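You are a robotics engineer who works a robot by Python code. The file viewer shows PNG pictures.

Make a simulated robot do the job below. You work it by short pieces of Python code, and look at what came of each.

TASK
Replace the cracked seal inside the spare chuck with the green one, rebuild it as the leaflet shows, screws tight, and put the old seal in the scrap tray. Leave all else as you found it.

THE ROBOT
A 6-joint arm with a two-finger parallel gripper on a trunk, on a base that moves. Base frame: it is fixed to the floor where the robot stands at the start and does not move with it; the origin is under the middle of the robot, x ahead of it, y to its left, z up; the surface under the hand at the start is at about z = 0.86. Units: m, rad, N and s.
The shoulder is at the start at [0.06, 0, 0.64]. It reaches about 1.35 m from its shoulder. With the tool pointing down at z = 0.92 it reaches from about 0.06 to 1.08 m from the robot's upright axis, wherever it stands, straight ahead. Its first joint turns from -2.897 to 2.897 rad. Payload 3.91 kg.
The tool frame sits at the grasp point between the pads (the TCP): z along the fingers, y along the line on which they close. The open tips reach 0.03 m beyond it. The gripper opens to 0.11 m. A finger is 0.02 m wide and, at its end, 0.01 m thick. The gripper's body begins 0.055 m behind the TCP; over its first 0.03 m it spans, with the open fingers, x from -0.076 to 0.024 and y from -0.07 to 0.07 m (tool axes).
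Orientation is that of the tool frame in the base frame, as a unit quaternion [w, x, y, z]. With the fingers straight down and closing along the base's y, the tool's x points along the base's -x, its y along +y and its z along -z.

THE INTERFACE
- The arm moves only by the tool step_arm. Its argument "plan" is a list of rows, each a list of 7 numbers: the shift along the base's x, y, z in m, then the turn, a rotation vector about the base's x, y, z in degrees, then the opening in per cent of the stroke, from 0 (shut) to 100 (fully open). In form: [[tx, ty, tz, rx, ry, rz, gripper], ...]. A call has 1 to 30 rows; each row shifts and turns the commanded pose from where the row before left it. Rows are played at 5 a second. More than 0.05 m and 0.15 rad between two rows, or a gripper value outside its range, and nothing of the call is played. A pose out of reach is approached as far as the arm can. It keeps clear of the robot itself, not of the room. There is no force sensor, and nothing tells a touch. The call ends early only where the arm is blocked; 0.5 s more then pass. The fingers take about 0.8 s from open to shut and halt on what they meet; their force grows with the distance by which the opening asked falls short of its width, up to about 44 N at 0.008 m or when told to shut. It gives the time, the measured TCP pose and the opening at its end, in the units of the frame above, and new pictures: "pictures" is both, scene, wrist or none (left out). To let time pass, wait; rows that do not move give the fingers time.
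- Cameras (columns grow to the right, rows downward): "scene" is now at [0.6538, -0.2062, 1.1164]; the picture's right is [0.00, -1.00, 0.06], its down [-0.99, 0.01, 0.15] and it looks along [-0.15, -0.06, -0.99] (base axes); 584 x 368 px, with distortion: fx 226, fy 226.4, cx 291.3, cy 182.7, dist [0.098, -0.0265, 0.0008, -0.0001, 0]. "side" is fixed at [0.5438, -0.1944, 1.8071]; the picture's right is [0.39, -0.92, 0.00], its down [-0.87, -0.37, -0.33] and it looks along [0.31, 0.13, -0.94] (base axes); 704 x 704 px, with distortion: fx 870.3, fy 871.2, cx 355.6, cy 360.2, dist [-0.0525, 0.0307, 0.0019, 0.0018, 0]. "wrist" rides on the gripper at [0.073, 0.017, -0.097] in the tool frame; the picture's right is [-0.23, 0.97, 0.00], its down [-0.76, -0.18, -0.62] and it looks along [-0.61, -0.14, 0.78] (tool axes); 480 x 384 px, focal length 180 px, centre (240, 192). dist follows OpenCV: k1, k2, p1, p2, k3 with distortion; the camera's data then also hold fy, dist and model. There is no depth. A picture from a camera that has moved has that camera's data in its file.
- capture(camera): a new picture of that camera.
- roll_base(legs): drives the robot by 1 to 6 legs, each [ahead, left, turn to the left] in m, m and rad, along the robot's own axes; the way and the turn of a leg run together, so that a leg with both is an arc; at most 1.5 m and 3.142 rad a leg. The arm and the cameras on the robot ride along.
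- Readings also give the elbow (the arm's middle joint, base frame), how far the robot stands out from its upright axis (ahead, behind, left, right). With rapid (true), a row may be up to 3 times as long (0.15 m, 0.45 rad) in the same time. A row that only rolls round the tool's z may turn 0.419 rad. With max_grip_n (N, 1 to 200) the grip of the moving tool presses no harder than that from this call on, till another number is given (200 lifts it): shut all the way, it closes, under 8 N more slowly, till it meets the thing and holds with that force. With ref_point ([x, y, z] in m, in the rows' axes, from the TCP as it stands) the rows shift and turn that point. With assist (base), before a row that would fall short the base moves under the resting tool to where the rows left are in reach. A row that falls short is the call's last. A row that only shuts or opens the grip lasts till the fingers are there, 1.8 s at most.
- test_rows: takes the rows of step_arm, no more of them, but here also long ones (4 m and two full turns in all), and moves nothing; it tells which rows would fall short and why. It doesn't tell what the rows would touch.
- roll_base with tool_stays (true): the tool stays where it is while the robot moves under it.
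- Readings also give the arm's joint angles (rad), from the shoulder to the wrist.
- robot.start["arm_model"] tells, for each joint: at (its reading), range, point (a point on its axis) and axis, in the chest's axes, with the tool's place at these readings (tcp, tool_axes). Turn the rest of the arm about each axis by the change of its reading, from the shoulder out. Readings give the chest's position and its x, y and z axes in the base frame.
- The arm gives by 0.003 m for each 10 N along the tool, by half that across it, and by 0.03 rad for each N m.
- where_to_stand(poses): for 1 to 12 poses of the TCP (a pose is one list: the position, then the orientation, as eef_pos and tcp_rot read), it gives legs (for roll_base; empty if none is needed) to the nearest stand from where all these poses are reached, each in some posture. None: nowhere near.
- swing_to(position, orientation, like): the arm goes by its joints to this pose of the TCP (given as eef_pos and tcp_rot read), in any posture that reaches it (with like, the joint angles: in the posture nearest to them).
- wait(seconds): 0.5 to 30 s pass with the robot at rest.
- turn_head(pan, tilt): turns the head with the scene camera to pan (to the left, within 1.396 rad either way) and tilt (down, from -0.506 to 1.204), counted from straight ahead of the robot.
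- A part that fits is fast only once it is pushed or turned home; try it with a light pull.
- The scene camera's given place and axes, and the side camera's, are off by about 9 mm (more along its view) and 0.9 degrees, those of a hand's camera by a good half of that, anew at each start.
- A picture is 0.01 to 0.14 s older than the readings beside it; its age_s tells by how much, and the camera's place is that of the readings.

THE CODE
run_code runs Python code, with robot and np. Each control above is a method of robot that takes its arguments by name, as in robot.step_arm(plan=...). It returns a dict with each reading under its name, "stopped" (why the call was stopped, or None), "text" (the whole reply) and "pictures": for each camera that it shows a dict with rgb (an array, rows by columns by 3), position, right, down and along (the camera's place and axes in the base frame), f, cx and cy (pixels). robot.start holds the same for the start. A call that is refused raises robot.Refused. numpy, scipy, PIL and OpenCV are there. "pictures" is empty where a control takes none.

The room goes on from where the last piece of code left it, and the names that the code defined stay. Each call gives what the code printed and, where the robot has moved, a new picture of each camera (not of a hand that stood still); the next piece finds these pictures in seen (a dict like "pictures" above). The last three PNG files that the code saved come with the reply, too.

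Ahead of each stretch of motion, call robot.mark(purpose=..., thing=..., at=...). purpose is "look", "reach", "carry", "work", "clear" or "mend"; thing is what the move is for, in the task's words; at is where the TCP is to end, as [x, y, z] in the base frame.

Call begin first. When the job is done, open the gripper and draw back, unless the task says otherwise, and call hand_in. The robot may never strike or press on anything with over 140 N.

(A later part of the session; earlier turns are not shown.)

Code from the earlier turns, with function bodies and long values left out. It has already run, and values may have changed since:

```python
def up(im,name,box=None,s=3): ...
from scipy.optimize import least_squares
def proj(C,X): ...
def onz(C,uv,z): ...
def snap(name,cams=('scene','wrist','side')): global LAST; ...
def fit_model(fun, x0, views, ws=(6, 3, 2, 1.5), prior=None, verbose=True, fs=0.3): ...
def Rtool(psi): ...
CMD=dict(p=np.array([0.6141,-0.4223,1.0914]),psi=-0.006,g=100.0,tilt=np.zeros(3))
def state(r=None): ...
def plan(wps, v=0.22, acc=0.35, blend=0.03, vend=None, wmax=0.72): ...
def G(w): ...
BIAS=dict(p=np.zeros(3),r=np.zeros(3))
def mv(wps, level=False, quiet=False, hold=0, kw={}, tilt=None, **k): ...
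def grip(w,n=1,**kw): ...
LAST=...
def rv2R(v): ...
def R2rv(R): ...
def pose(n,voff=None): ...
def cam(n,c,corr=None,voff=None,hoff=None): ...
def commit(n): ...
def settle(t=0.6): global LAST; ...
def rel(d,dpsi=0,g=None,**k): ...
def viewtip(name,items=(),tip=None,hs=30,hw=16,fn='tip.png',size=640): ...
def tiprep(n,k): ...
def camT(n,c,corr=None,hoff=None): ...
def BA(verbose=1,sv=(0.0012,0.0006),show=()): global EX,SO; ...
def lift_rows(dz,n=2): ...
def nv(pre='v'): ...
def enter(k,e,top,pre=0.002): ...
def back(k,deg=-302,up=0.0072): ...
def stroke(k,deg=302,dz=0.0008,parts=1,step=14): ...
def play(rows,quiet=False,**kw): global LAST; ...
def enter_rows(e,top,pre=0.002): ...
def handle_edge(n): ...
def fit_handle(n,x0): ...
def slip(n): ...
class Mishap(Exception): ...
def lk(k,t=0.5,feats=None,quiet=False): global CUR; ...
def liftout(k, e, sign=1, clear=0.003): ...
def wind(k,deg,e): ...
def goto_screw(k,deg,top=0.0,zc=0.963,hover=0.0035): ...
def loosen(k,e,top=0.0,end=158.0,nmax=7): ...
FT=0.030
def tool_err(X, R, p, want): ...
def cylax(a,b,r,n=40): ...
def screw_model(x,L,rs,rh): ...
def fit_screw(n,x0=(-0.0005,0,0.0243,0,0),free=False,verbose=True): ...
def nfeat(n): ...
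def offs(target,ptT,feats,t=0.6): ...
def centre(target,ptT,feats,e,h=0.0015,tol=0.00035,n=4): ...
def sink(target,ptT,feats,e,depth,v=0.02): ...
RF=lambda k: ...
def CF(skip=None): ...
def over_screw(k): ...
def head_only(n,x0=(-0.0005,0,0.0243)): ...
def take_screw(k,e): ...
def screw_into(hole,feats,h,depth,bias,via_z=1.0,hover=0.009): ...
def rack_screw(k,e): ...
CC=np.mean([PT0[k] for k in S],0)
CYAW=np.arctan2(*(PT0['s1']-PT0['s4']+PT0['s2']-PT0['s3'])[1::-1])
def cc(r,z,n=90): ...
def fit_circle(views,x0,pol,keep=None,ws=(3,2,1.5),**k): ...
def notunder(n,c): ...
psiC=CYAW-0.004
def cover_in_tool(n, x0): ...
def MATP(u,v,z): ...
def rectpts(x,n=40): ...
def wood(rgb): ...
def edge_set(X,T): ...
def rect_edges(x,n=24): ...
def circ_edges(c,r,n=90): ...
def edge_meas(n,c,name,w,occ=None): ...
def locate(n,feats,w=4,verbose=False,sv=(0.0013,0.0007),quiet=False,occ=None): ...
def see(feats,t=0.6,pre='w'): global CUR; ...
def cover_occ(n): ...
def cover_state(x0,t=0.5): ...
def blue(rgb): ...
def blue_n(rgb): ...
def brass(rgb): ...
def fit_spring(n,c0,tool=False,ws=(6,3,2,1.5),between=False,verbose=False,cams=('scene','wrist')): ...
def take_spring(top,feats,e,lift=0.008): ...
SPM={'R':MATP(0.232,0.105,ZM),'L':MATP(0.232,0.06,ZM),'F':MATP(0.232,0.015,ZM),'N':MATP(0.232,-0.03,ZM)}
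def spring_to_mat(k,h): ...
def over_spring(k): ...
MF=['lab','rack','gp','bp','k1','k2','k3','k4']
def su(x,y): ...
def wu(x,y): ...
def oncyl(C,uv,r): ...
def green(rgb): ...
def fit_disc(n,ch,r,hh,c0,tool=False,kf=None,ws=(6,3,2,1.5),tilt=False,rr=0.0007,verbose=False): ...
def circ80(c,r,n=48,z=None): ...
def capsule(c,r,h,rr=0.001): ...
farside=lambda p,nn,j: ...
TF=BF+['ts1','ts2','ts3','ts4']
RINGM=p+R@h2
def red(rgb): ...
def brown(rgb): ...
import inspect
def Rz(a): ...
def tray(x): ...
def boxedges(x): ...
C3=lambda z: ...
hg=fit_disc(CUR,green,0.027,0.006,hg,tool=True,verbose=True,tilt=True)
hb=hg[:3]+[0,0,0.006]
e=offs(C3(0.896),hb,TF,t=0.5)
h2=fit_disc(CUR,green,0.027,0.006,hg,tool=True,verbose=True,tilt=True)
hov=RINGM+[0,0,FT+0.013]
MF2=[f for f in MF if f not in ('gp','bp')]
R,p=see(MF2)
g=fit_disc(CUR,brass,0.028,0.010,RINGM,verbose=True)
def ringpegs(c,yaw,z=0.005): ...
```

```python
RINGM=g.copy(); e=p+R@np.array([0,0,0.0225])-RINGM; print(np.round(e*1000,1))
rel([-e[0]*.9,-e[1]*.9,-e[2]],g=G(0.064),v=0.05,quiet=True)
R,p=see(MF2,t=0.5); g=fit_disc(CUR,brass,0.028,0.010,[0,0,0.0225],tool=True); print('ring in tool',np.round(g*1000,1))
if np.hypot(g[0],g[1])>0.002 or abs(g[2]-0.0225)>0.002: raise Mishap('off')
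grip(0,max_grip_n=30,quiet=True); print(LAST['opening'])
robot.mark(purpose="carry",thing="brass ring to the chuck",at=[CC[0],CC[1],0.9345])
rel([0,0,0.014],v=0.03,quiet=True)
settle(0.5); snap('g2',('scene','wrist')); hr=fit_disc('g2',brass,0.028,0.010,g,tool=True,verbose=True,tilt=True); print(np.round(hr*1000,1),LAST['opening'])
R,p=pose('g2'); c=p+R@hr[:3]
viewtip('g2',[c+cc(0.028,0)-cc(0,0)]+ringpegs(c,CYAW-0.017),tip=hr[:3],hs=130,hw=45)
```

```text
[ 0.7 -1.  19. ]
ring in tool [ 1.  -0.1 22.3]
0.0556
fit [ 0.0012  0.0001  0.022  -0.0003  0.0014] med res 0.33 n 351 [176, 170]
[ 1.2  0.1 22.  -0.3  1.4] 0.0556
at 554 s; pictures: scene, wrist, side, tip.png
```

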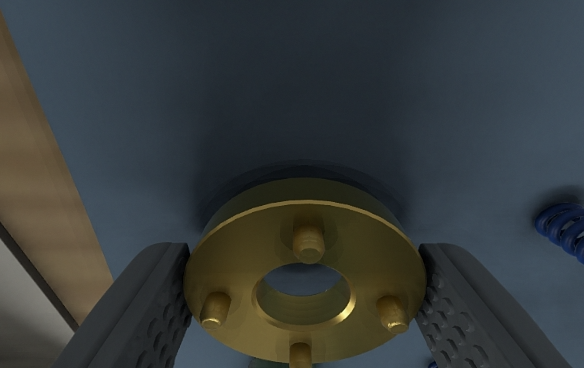

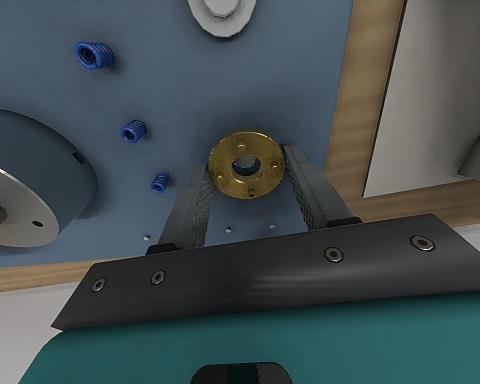

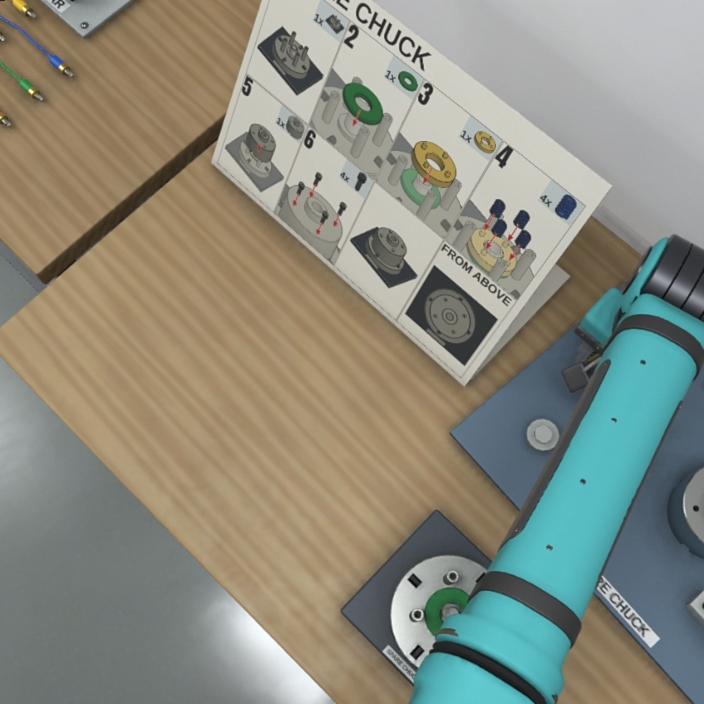

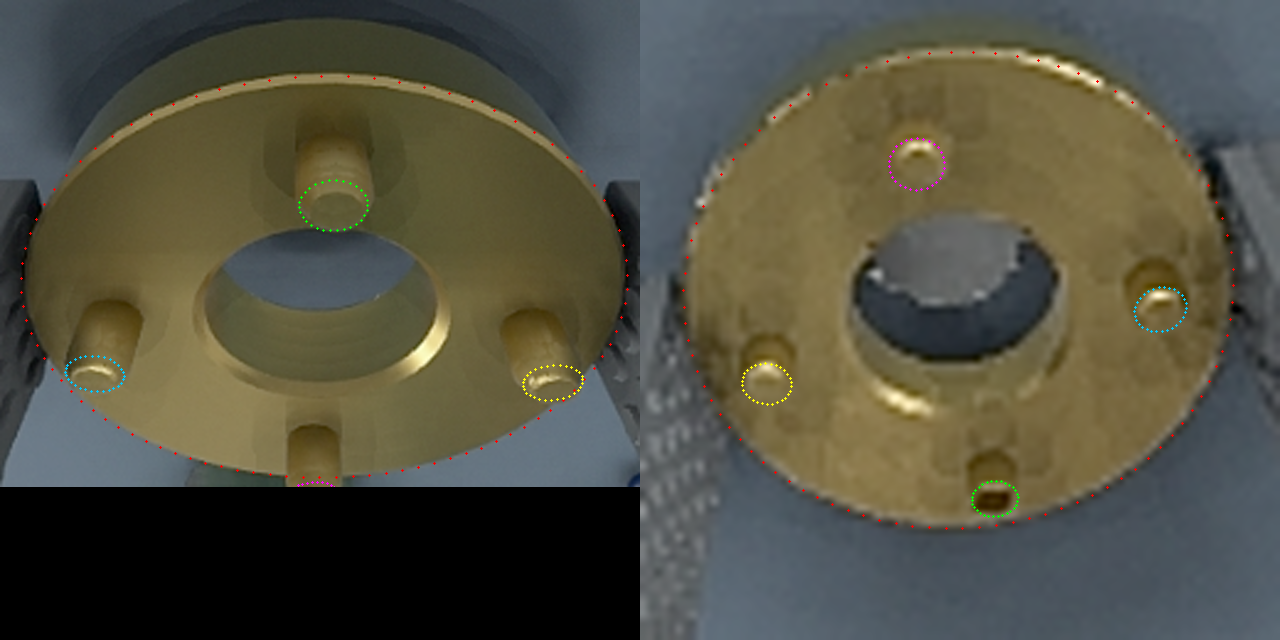

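```python
p=CMD['p']+BIAS['p']; BIAS['p']=np.array([-0.003,0.0019,-0.0018]); hb=hr[:3]+[0,0,0.010]; psiR=psiC+0.021
tgt=C3(0.935)-Rtool(psiR)@hb
mv([([p[0],p[1],0.99],),([tgt[0],tgt[1],0.995],psiR),(tgt,)],blend=[0.04,0.02],quiet=True)
R,p=see(TF); hr=fit_disc(CUR,brass,0.028,0.010,hr,tool=True,verbose=True,tilt=True); hb=hr[:3]+[0,0,0.010]
e=p+R@hb-C3(0.914); print(CUR,np.round(e*1000,1),nfeat(CUR),BIAS,LAST['opening'])
if np.hypot(*e[:2])>0.0025: raise Mishap('off centre')
rel([-e[0]*.85,-e[1]*.85,-e[2]+0.003],v=0.05,quiet=True)
e=offs(C3(0.914),hb,TF,t=0.5)
R,p=pose(CUR); c=p+R@hr[:3]
viewtip(CUR,[c+cc(0.028,0)-cc(0,0)]+ringpegs(c,CYAW),tip=hr[:3],hs=130,hw=45)
```

```text
fit [ 0.0009 -0.      0.0226  0.0003 -0.0404] med res 0.13 n 17 [3, 9]
w139 [-1.4 -1.7 21.6] [3, 7] {'p': array([-0.00471661,  0.00032309, -0.00070633]), 'r': array([ 0.00215805, -0.00085529,  0.00043858])} 0.0003
w140 off [0.29 0.89 2.2 ] bias [-4.1  1.4 -1.5] rot [3. 1. 1.] [2, 8] open 0.0003
at 560 s; pictures: scene, wrist, side, tip.png
```

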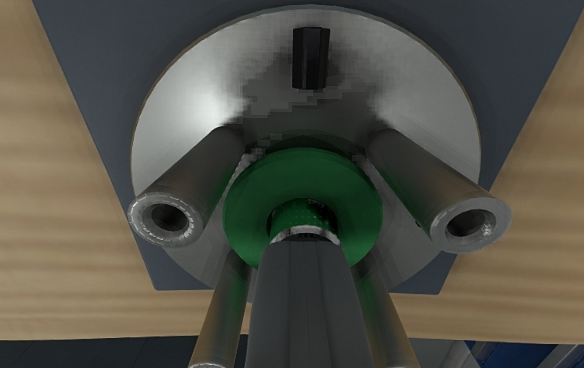

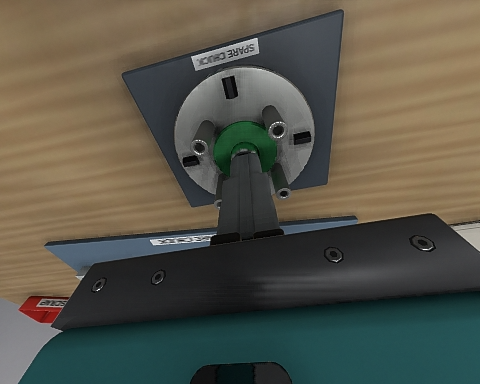

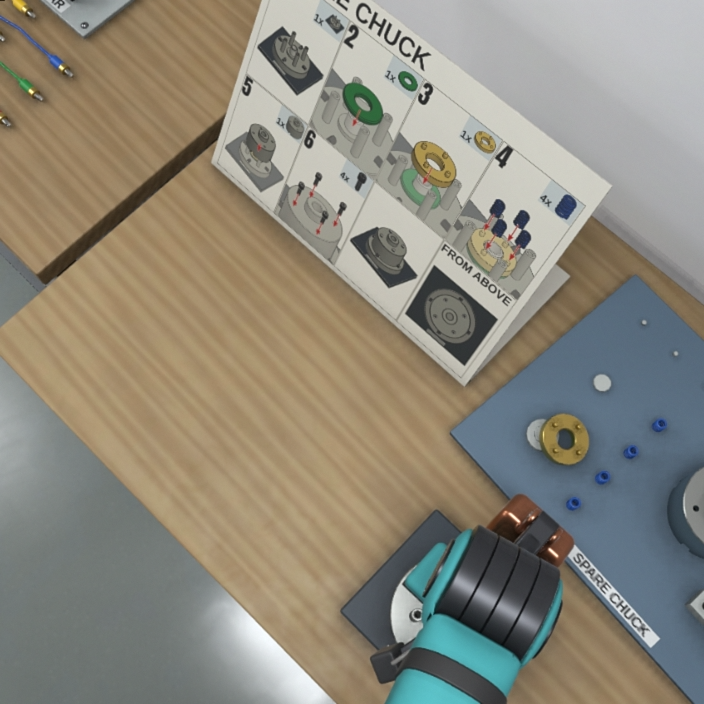

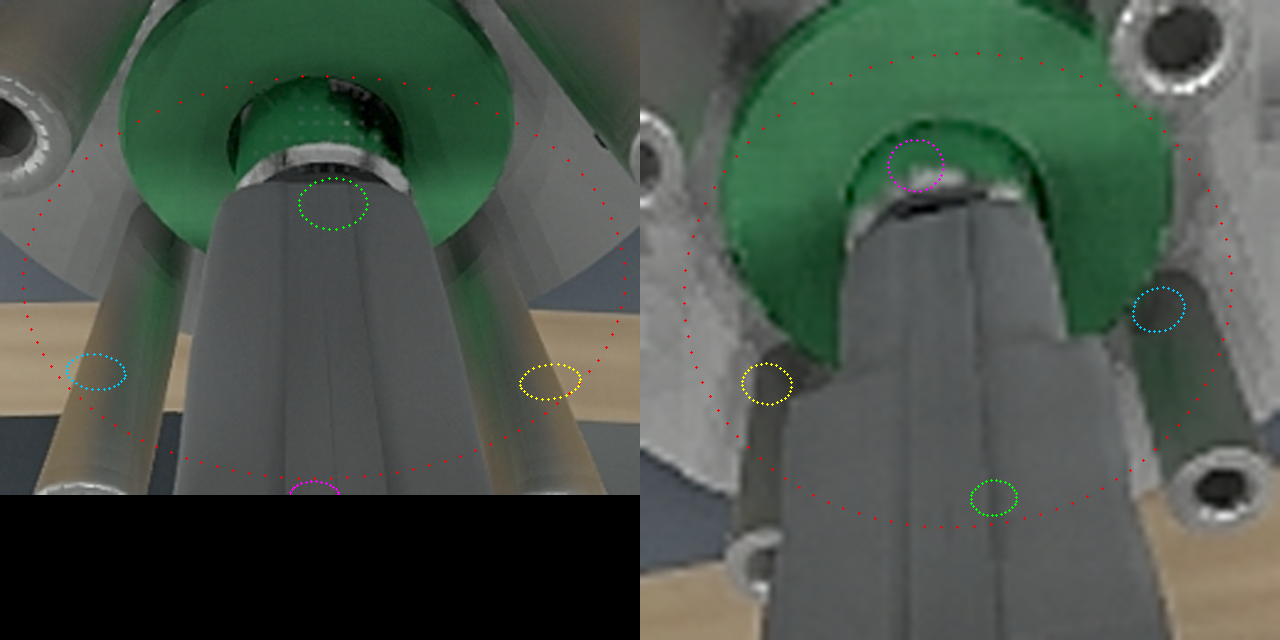

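```python
snap('m0'); C=cam('m0','side')
up(C['rgb'],'a.png',(490,340,700,530),6)
def rim(c,Rr,r=0.028,z=0): return c+(cc(r,0)-cc(0,0)+[0,0,z])@Rr.T
c0=onz(C,np.array([565.,439.]),0.886); print(c0, 'stand',onz(C,np.array([543.,434.]),0.8805), 'leaflet corner',onz(C,np.array([465.,385.]),0.86))
for k in SPM: print(k,SPM[k],np.round(proj(C,SPM[k]+[0,0,0.018]),1))
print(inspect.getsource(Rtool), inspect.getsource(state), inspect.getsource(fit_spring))
```

```text
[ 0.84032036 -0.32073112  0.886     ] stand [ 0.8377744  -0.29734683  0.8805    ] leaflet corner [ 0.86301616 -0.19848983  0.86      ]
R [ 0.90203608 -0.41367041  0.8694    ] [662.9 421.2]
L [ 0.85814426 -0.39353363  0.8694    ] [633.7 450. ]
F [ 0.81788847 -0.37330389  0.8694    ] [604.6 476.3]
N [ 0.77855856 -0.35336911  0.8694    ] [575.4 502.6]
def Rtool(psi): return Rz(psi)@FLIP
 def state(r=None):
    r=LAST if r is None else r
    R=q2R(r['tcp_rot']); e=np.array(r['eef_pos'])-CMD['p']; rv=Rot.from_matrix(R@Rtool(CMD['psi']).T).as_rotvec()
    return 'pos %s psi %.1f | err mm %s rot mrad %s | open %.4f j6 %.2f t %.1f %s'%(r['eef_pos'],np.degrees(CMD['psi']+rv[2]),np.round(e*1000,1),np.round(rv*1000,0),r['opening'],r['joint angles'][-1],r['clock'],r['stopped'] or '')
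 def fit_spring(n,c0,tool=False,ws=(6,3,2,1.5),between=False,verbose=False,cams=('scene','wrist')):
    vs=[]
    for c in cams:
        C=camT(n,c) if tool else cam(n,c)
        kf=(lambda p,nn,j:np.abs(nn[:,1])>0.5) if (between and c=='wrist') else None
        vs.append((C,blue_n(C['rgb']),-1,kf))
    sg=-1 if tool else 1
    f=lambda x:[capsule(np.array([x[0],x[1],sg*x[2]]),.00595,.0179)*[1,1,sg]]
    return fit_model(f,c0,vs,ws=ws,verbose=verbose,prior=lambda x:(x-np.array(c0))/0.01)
at 560 s; pictures: a.png
```

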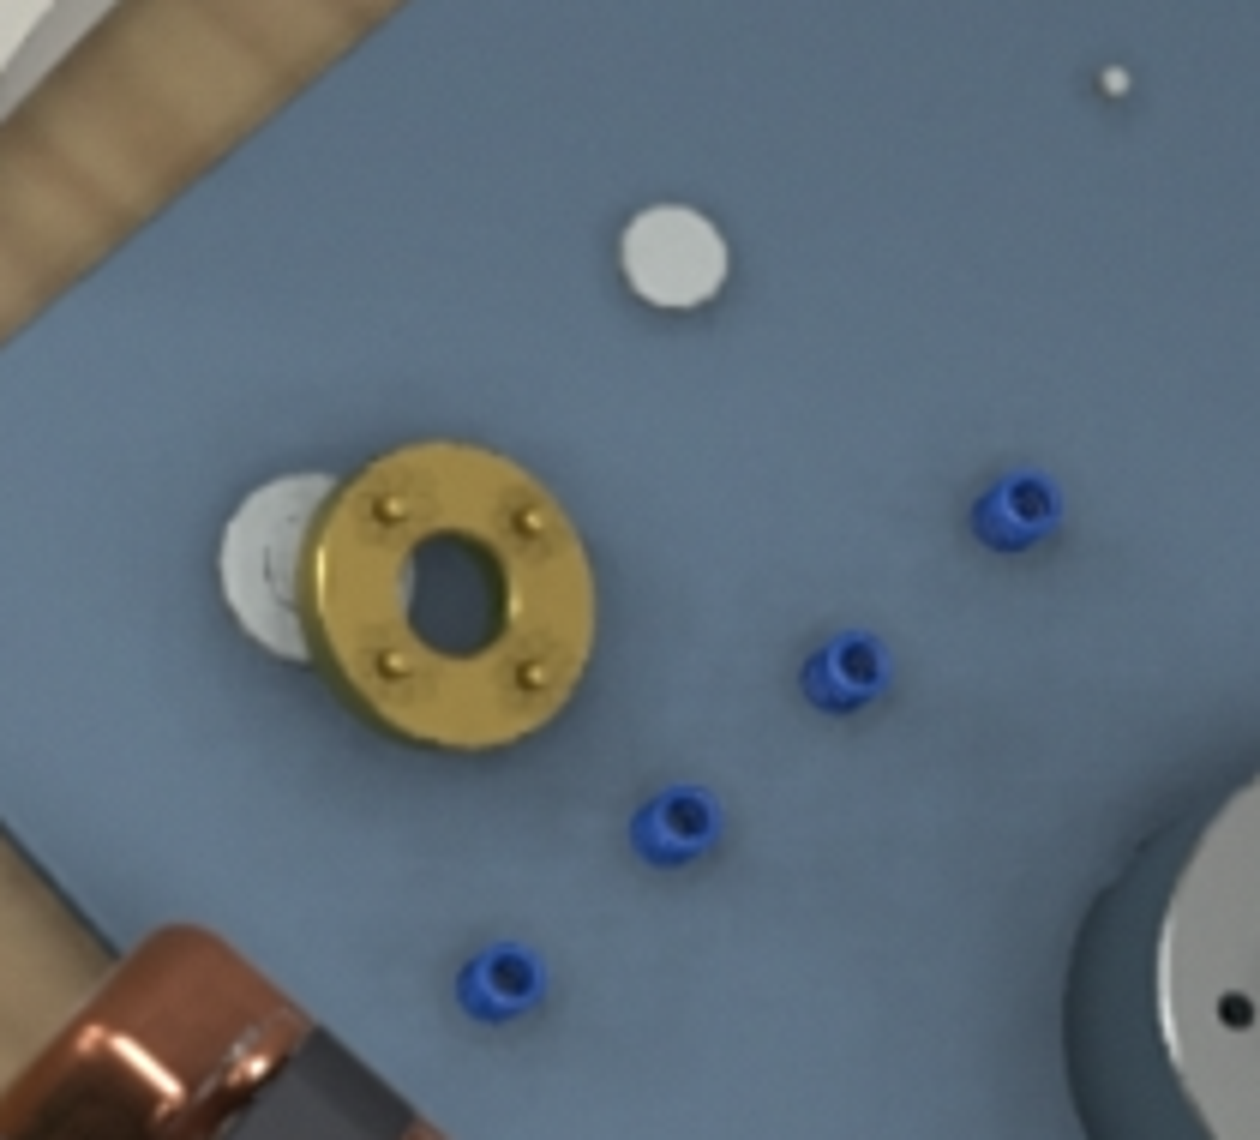

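```python
robot.mark(purpose="mend",thing="brass ring that fell on the mat",at=[0.8405,-0.3215,0.945])
p=CMD['p']+BIAS['p']; BIAS['p']=np.array([-0.003,0.001,-0.0015])
hov=np.array([0.8415,-0.3275,0.945])
mv([([p[0],p[1],0.985],None,0),([hov[0],hov[1],0.985],np.radians(-25),G(0.068)),(hov,)],blend=[0.015,0.035],quiet=True)
R,p=see(MF2); print(p,nfeat(CUR),BIAS); snap('m1',('side',))
base=capsule(np.zeros(3),0.028,0.010,0.0007)
def fit_ring(n,x0,tool=False,ws=(10,6,3,2,1.5),extra=(),kf=None):
    vs=[]
    for c in ('scene','wrist'):
        C=camT(n,c) if tool else cam(n,c); vs.append((C,brass(C['rgb']),-1,kf))
    vs+=list(extra); b=base*[1,1,-1 if tool else 1]
    return fit_model(lambda x:[x[:3]+b@rv2R([x[3],x[4],0]).T],x0,vs,ws=ws,prior=lambda x:(x-x0)/np.array([.01,.01,.01,.2,.2]))
ax=np.array([np.cos(np.radians(7)),np.sin(np.radians(7))])*np.radians(14)
Cs=cam('m0','side')
xr=fit_ring(CUR,np.r_[0.8403,-0.3207,0.886,ax],extra=[(Cs,brass(Cs['rgb']),-1,None)])
Rr=rv2R([xr[3],xr[4],0]); print('tilt',np.degrees(np.hypot(*xr[3:])),'axis',np.degrees(np.arctan2(xr[4],xr[3])))
def ringitems(c,Rr,yaw):
    return [rim(c,Rr)]+[c+(Rz(yaw+k*np.pi/2)@np.array([0.02,0,0.005])+(cc(0.0025,0)-cc(0,0))[::3])@Rr.T for k in range(4)]
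viewtip(CUR,ringitems(xr[:3],Rr,np.radians(-25)),tip=R.T@(xr[:3]-p),hs=110,hw=45)
```

```text
[ 0.84100622 -0.32719474  0.94697255] [1, 4] {'p': array([-0.0035269 ,  0.00133934,  0.00051358]), 'r': array([ 0.00035171, -0.00010244,  0.00313344])}
fit [ 0.8408 -0.322   0.8878  0.2703 -0.0014] med res 0.30 n 553 [159, 189, 200]
tilt 15.48470635551901 axis -0.295489808316417
at 563 s; pictures: scene, wrist, side, tip.png
```

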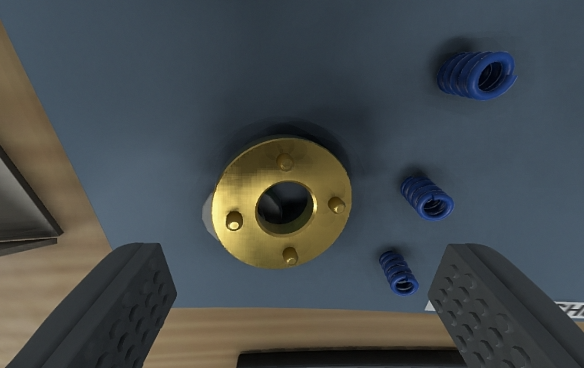

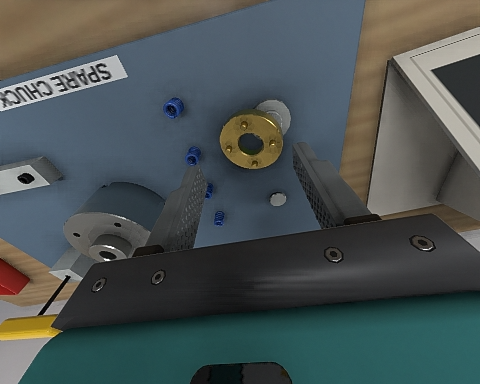

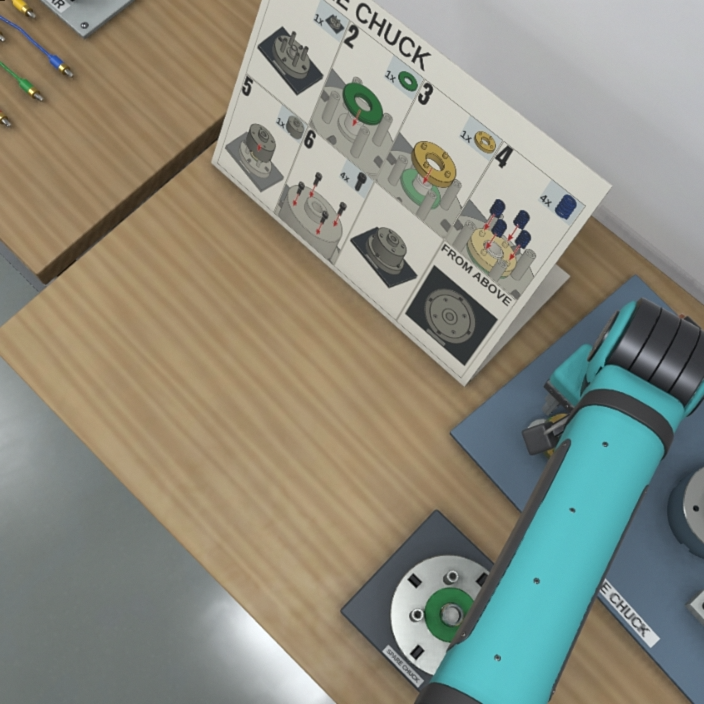

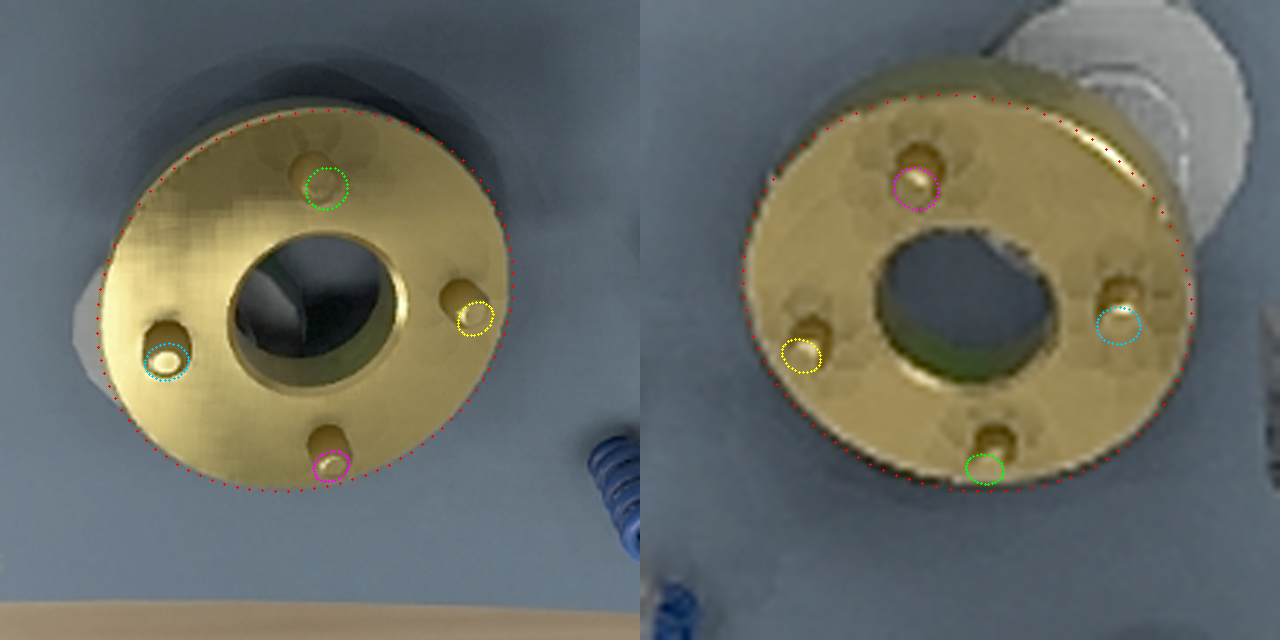

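```python
RC=[rv2R(CMD['tilt'])@Rtool(CMD['psi'])]; TILT=[np.zeros(3)]
def mv6(wps,tilt=None,span=(0,1),quiet=True,kw={},**k):
    # wps: commanded positions; tilt: final tilt rotation vector (base axes)
    global LAST
    rows=np.array(plan(wps,**k)); n=len(rows); t1=TILT[0] if tilt is None else np.array(tilt,float)
    psis=CMD['psi']+np.radians(np.cumsum(rows[:,5])); u=np.clip((np.arange(1,n+1)/n-span[0])/(span[1]-span[0]),0,1); u=u*u*(3-2*u)
    c=np.round(np.cumsum(rows[:,:3],0),4); rows[:,:3]=np.round(np.diff(np.vstack([np.zeros(3),c]),axis=0),4)
    Rc=RC[0].copy()
    for i in range(n):
        Rw=rv2R(TILT[0]+(t1-TILT[0])*u[i])@Rtool(psis[i]); d=np.round(np.degrees(R2rv(Rw@Rc.T)),2); rows[i,3:6]=d; Rc=rv2R(np.radians(d))@Rc
    assert np.linalg.norm(rows[:,3:6],axis=1).max()<8.5 and n<=30,(np.linalg.norm(rows[:,3:6],axis=1).max(),n)
    r=robot.step_arm(plan=rows.tolist(),**kw); LAST=r
    CMD['p']=CMD['p']+rows[:,:3].sum(0); CMD['psi']=psis[-1]; CMD['g']=rows[-1,6]; RC[0]=Rc; TILT[0]=t1
    if r['stopped'] or 'short' in r['text'] or 'blocked' in r['text']: print('!!',r['text']); raise RuntimeError('stopped')
    return r
print('scene cam in tool',camT(CUR,'scene')['t'])
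tl=np.radians(15.3)*np.array([np.cos(np.radians(3)),np.sin(np.radians(3)),0]); nrm=rv2R(tl)[:,2]
RT=np.array([0.8408,-0.3219,0.8874]); psiG=np.radians(-106)
pre=RT+nrm*0.043
robot.mark(purpose="mend",thing="brass ring: line the hand up with its tilt",at=pre.tolist())
BIAS['p']=np.array([-0.003,0.0015,-0.001])
mv6([(CMD['p']+[0,-0.003,0.0],np.radians(-75),None),(pre-BIAS['p'],psiG,G(0.066))],tilt=tl,span=(0.25,1),blend=0.002,wmax=0.55)
R,p=see(MF2); print(p,nfeat(CUR),BIAS['p'],np.round(R2rv(R@RC[0].T)*1000))
xT=fit_ring(CUR,np.r_[R.T@(RT-p),0,0],tool=True); print('ring in tool',np.round(xT*1000,1),'base',np.round(p+R@xT[:3],4))
RrT=R@rv2R([xT[3],xT[4],0]); nn=-RrT[:,2]; tv=np.cross([0,0,1],nn); tv*=np.arcsin(np.linalg.norm(tv))/np.linalg.norm(tv); print('tilt',np.degrees(np.linalg.norm(tv)),np.degrees(np.arctan2(tv[1],tv[0])))
viewtip(CUR,ringitems(p+R@xT[:3],rv2R(tv),np.radians(-24)),tip=xT[:3],hs=110,hw=45)
```

```text
scene cam in tool [-0.04961459  0.00263265 -0.01303621]
[ 0.84115732 -0.33388621  0.92833833] [0, 1] [-0.0032758   0.00084787 -0.00152064] [ 4. -3. 10.]
fit [ 0.0023  0.      0.0418  0.0086 -0.0997] med res 0.34 n 297 [142, 150]
ring in tool [  2.3   0.   41.8   8.6 -99.7] base [ 0.8412 -0.3206  0.8887]
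tilt 10.466576112449006 15.55315926197563
at 567 s; pictures: scene, wrist, side, tip.png
```

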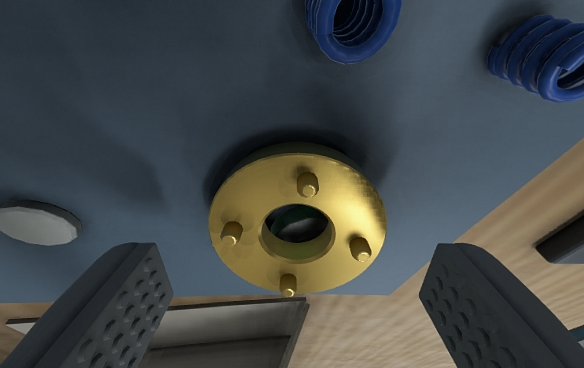

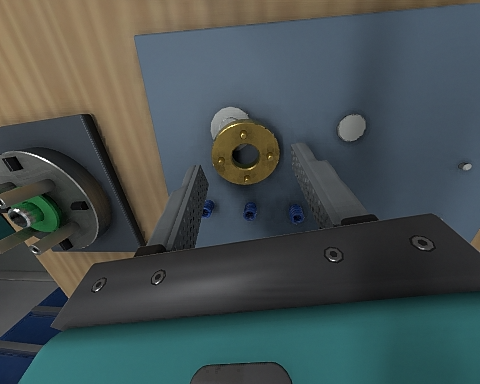

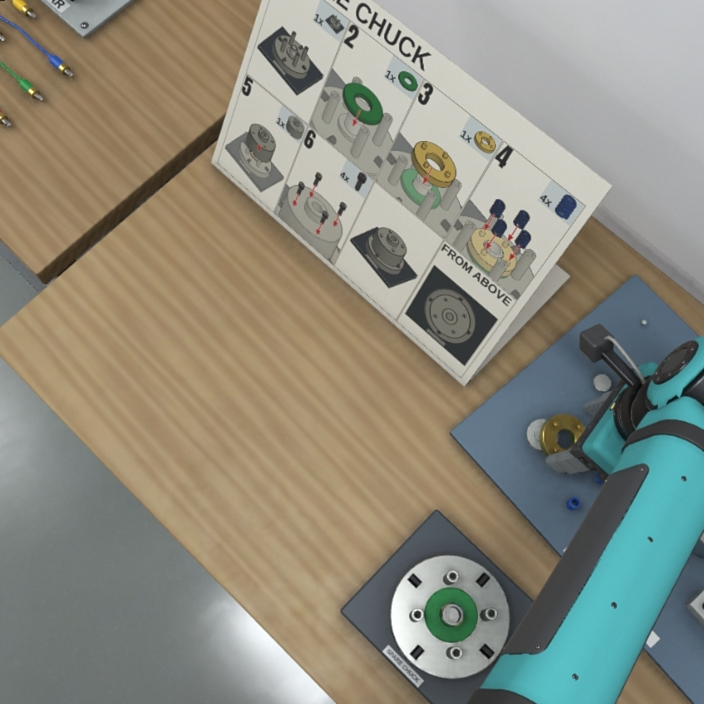

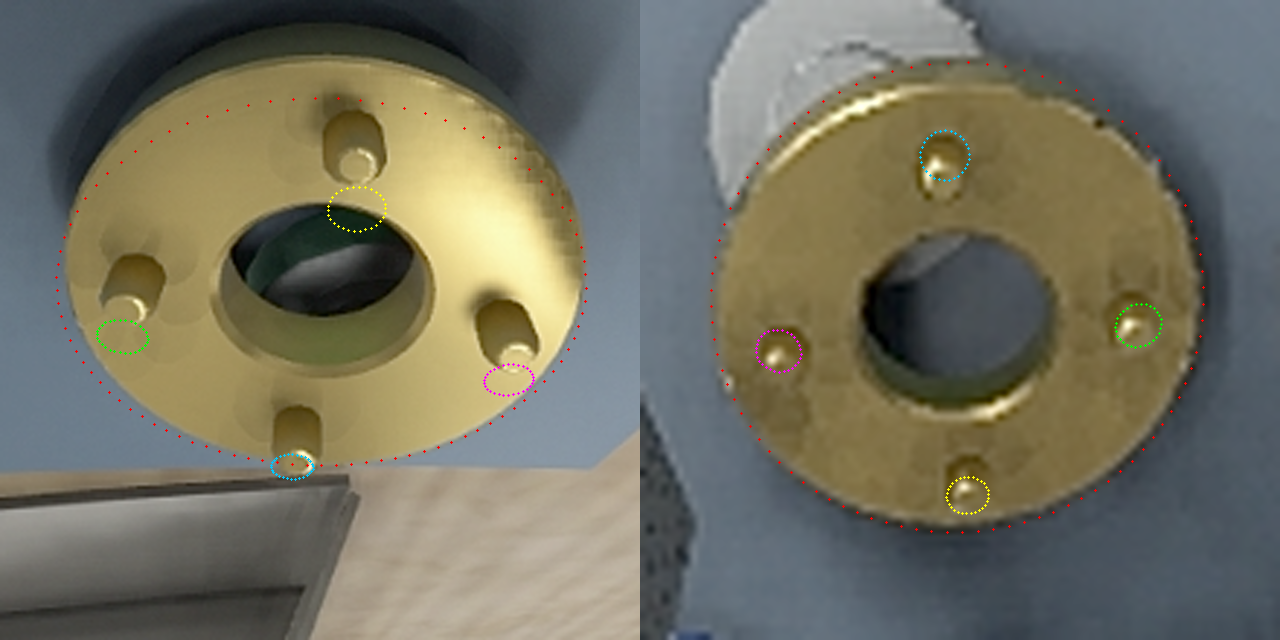

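```python
R,p=pose(CUR); X=p+R@xT[:3]; obs=[]
for c,h,pts in (('scene',110,[(125,308),(296,462),(517,354),(357,164)]),('wrist',45,[(1132-640,333),(938-640,178),(780-640,360),(966-640,497)])):
    C=cam(CUR,c); u=np.round(proj(C,X)); s=640/(2*h); obs.append((C,(np.array(pts)+.5)/s+u-h))
def pg(x): return x[:3]+np.array([Rz(x[5]+k*np.pi/2)@[0.02,0,0.005] for k in range(4)])@rv2R([x[3],x[4],0]).T
s=least_squares(lambda x:np.concatenate([(proj(C,pg(x))-U).ravel() for C,U in obs]),np.r_[RT,tl[:2],np.radians(-24)],x_scale=1e-3)
print(np.round(s.x,4),np.degrees(s.x[5]),np.round(s.fun,1))
xr=fit_ring(CUR,s.x[:5],ws=(3,2,1.5)); print('tilt',np.degrees(np.hypot(*xr[3:])),np.degrees(np.arctan2(xr[4],xr[3])))
viewtip(CUR,ringitems(xr[:3],rv2R([xr[3],xr[4],0]),s.x[5]),tip=R.T@(xr[:3]-p),hs=110,hw=45)
cT=R.T@(xr[:3]-p); print('in tool',np.round(cT*1000,1),'normal in tool',np.round(R.T@rv2R([xr[3],xr[4],0])[:,2],3))
pg_=p+R@(cT-[0,0,0.0208]); print('grasp tcp',pg_,'cam',pg_+R@camT(CUR,'scene')['t'])
for sy in (-1,1):
    for sx in (-1,1): print(np.round(pg_+R@[sx*0.01,sy*0.042,0.03],4))
```

```text
[ 0.8403 -0.3218  0.887   0.2853  0.0174 -0.4123] -23.62172858958092 [ 1.1  0.3  0.4 -0.1 -1.1  0.2  0.1  0.   0.4  0.4  0.7  0.4  0.2  1.
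  0.4 -0.3]
fit [ 0.8405 -0.3224  0.8872  0.276   0.0417] med res 0.22 n 355 [163, 187]
tilt 15.993906694367713 8.59342738261642
in tool [ 0.1 -0.1 42.8] normal in tool [ 0.001  0.028 -1.   ]
grasp tcp [ 0.8407876  -0.32795822  0.90719856] cam [ 0.82876512 -0.37764832  0.90680631]
[ 0.7972 -0.3186  0.8793]
[ 0.8026 -0.3     0.8844]
[ 0.8782 -0.3399  0.8722]
[ 0.8835 -0.3213  0.8773]
at 567 s; pictures: tip.png
```

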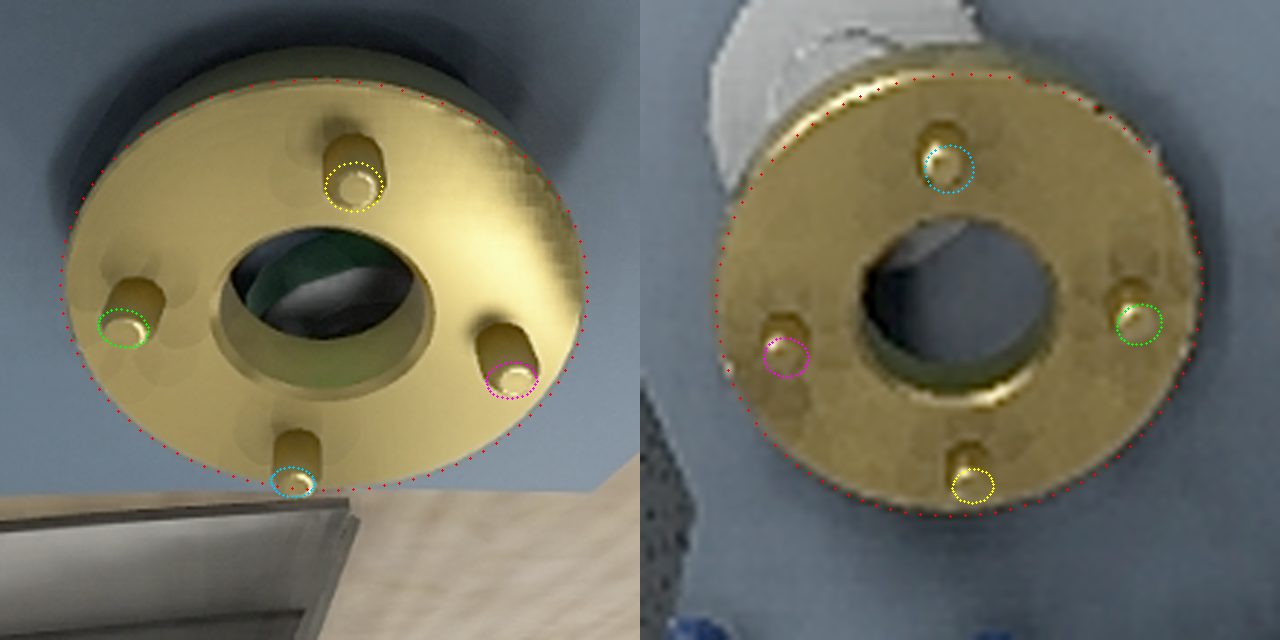

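```python
tl2=np.array([0.272,0.033,0])
robot.mark(purpose="mend",thing="brass ring: grip it again",at=pg_.tolist())
mv6([(CMD['p']+(pg_-p),None,G(0.064))],tilt=tl2,span=(0,0.6),v=0.04)
R,p=see(MF2,t=0.5); xT=fit_ring(CUR,np.r_[0,0,0.0208,0,0],tool=True,ws=(4,3,2,1.5)); print('ring in tool',np.round(xT*1000,1),BIAS['p'])
if np.hypot(xT[0],xT[1])>0.002 or abs(xT[2]-0.0208)>0.0015: raise Mishap('off')
grip(0,max_grip_n=200,quiet=True); print(LAST['opening'])
mv6([(CMD['p']+[0,0,0.016],None,None)],v=0.03)
settle(0.5); snap('g3',('scene','wrist')); xT=fit_ring('g3',xT,tool=True,ws=(4,3,2,1.5)); print(np.round(xT*1000,1),LAST['opening'])
```

```text
fit [-0.0008 -0.0005  0.0205  0.0025  0.0049] med res 0.42 n 338 [143, 190]
ring in tool [-0.8 -0.5 20.5  2.5  4.9] [-0.00145988  0.00171823 -0.00168236]
0.0546
fit [-0.0007  0.0002  0.0206 -0.0039  0.0174] med res 0.34 n 329 [145, 179]
[-0.7  0.2 20.6 -3.9 17.4] 0.0546
at 572 s; pictures: scene, wrist, side
```

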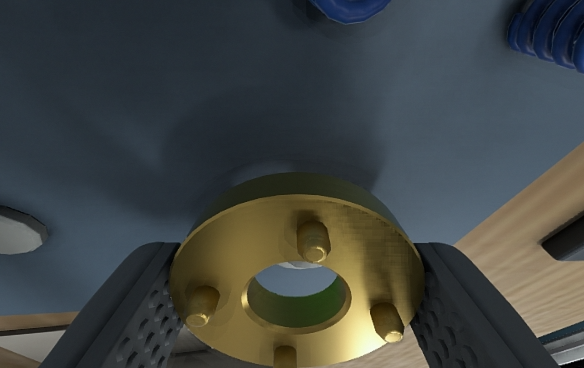

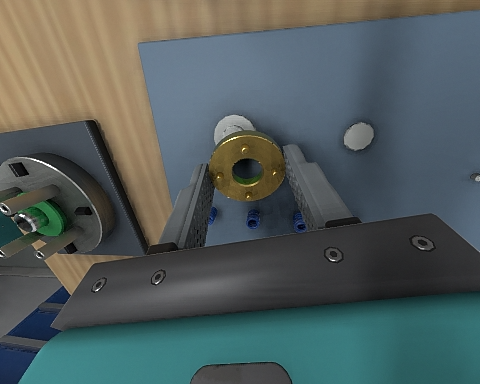

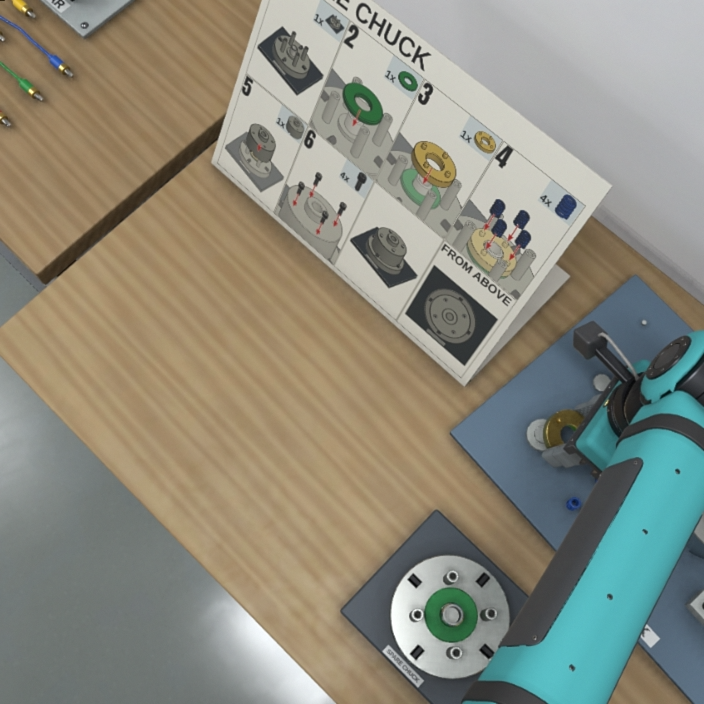

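```python
robot.mark(purpose="carry",thing="brass ring to the chuck",at=[CC[0],CC[1],0.9326])
psiR=np.radians(-103.6)
mv6([(np.array([0.765,-0.300,0.934])-BIAS['p'],psiR,None)],tilt=np.zeros(3),v=0.08)
CMD['tilt']=R2rv(RC[0]@Rtool(CMD['psi']).T); print('residual',CMD['tilt'],state())
snap('g4',('scene','wrist')); xT2=fit_ring('g4',xT,tool=True,ws=(4,3,2,1.5)); print(np.round(xT2*1000,1),LAST['opening'])
R,p=pose('g4'); c=p+R@xT2[:3]
viewtip('g4',ringitems(c,np.eye(3),CYAW),tip=xT2[:3],hs=130,hw=45)
```

```text
residual [ 3.53393782e-05  6.66838707e-05 -4.01433644e-05] pos [0.7648, -0.2992, 0.9335] psi -103.2 | err mm [-1.6  2.5 -2.2] rot mrad [-1.  4.  6.] | open 0.0546 j6 1.68 t 573.8 
fit [-0.0005  0.0001  0.0206  0.0006  0.0083] med res 0.23 n 354 [161, 188]
[-0.5  0.1 20.6  0.6  8.3] 0.0546
at 574 s; pictures: scene, wrist, side, tip.png
```

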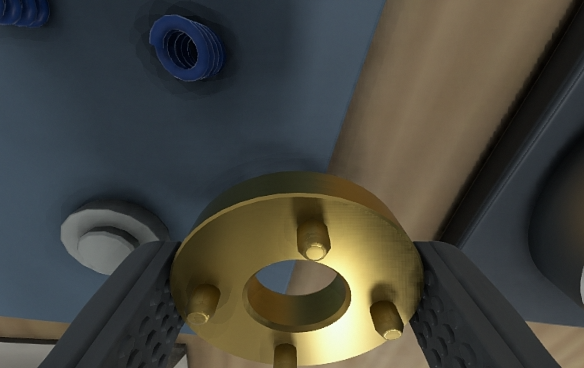

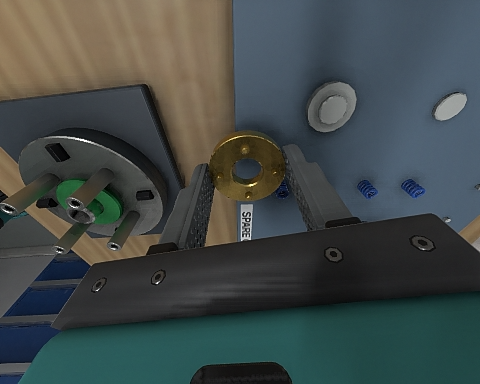

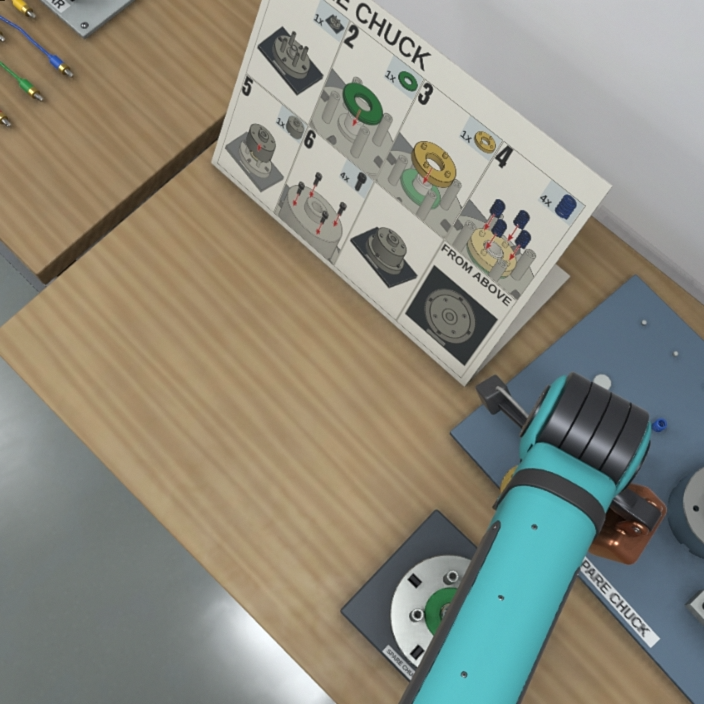

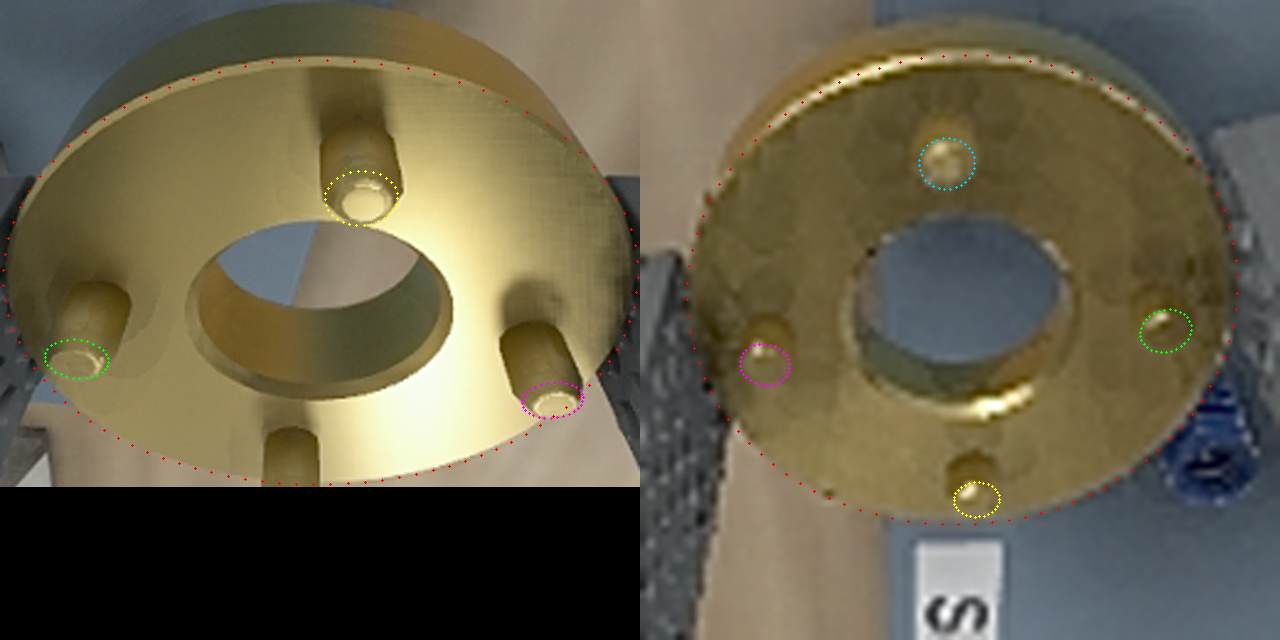

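```python
hr=xT2.copy(); hb=hr[:3]+[0,0,0.010]; BIAS['p']=np.array([-0.0022,0.002,-0.002])
tgt=C3(0.935)-Rtool(psiR)@hb
mv([([0.735,-0.294,0.974],),([tgt[0],tgt[1],0.974],),(tgt,)],blend=[0.015,0.008],v=0.12,quiet=True)
if LAST['opening']<0.05: raise Mishap('ring lost')
R,p=see(TF); hr=fit_ring(CUR,hr,tool=True,ws=(4,3,2,1.5)); hb=hr[:3]+[0,0,0.010]
e=p+R@hb-C3(0.914); print(CUR,np.round(e*1000,1),nfeat(CUR),BIAS,LAST['opening'])
if np.hypot(*e[:2])>0.0025: raise Mishap('off centre')
rel([-e[0]*.85,-e[1]*.85,-e[2]+0.003],v=0.04,quiet=True)
e=offs(C3(0.914),hb,TF,t=0.5)
R,p=pose(CUR); c=p+R@hr[:3]
viewtip(CUR,ringitems(c,np.eye(3),CYAW),tip=hr[:3],hs=130,hw=45)
```

```text
fit [-0.0006  0.0002  0.0207  0.0005  0.017 ] med res 0.36 n 320 [170, 145]
w144 [-0.6  0.7 19. ] [2, 6] {'p': array([-0.00274509,  0.00294457, -0.00388461]), 'r': array([-0.00161099,  0.00279366,  0.00731242])} 0.0546
w145 off [-0.13  0.03  3.37] bias [-2.8  2.8 -3.5] rot [-2.  3.  8.] [3, 7] open 0.0546
at 579 s; pictures: scene, wrist, side, tip.png
```

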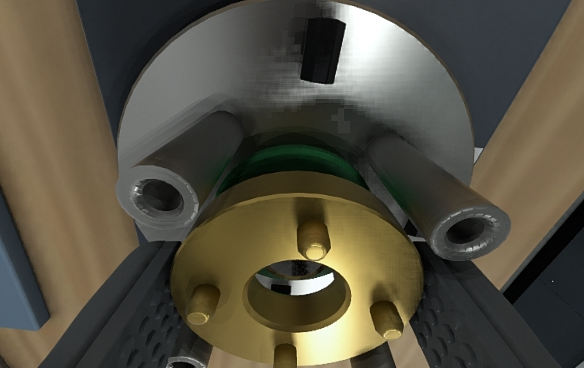

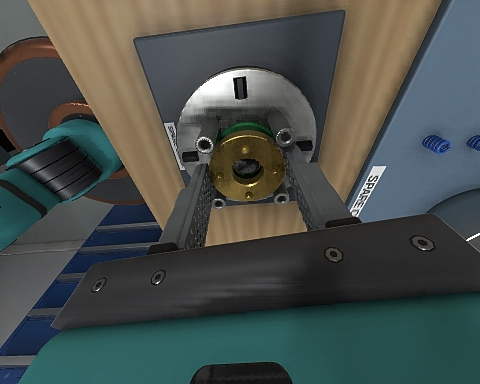

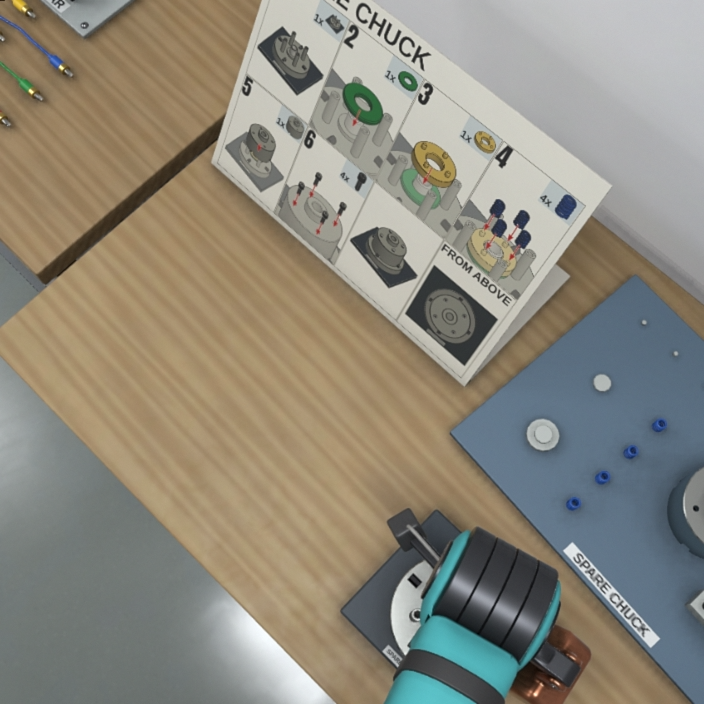

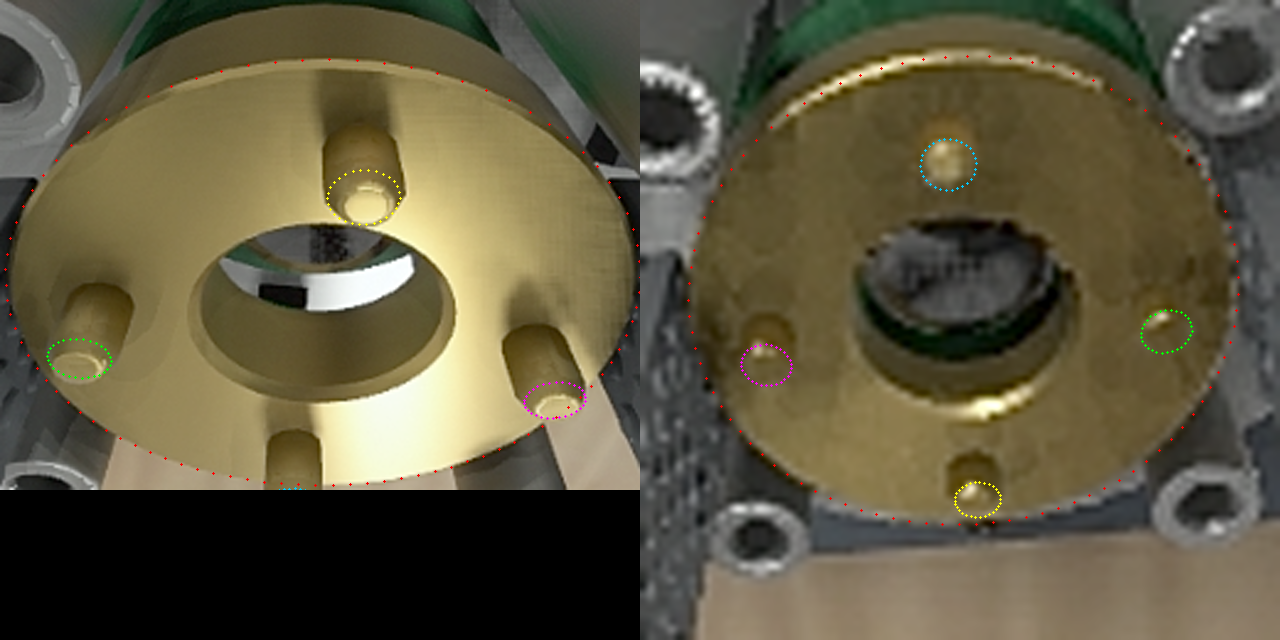

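```python
robot.mark(purpose="work",thing="brass ring on to the hub",at=[CC[0],CC[1],0.9322])
rel([0,0,-0.0095],v=0.02,quiet=True)
e=offs(C3(0.9015),hb,TF,t=0.5)
if e[2]>0.009: raise Mishap('ring stands on the hub')
rel([0,0,-e[2]-0.003],v=0.02,quiet=True)
e=offs(C3(0.9015),hb,TF,t=0.5); h2=fit_ring(CUR,hr,tool=True,ws=(4,3,2,1.5)); R,p=pose(CUR); print('ring top',np.round(p+R@h2[:3],4))
```

```text
w146 off [0.17 0.03 7.45] bias [-2.5  2.8 -2.4] rot [-2.  1.  8.] [0, 7] open 0.0546
w147 off [-0.55 -0.88  0.25] bias [-3.3  1.9  0.9] rot [-1. -1.  7.] [0, 7] open 0.0546
fit [-0.0007  0.0001  0.0207  0.0033  0.0225] med res 0.34 n 296 [125, 166]
ring top [ 0.6167 -0.2736  0.9118]
at 582 s; pictures: scene, wrist, side
```

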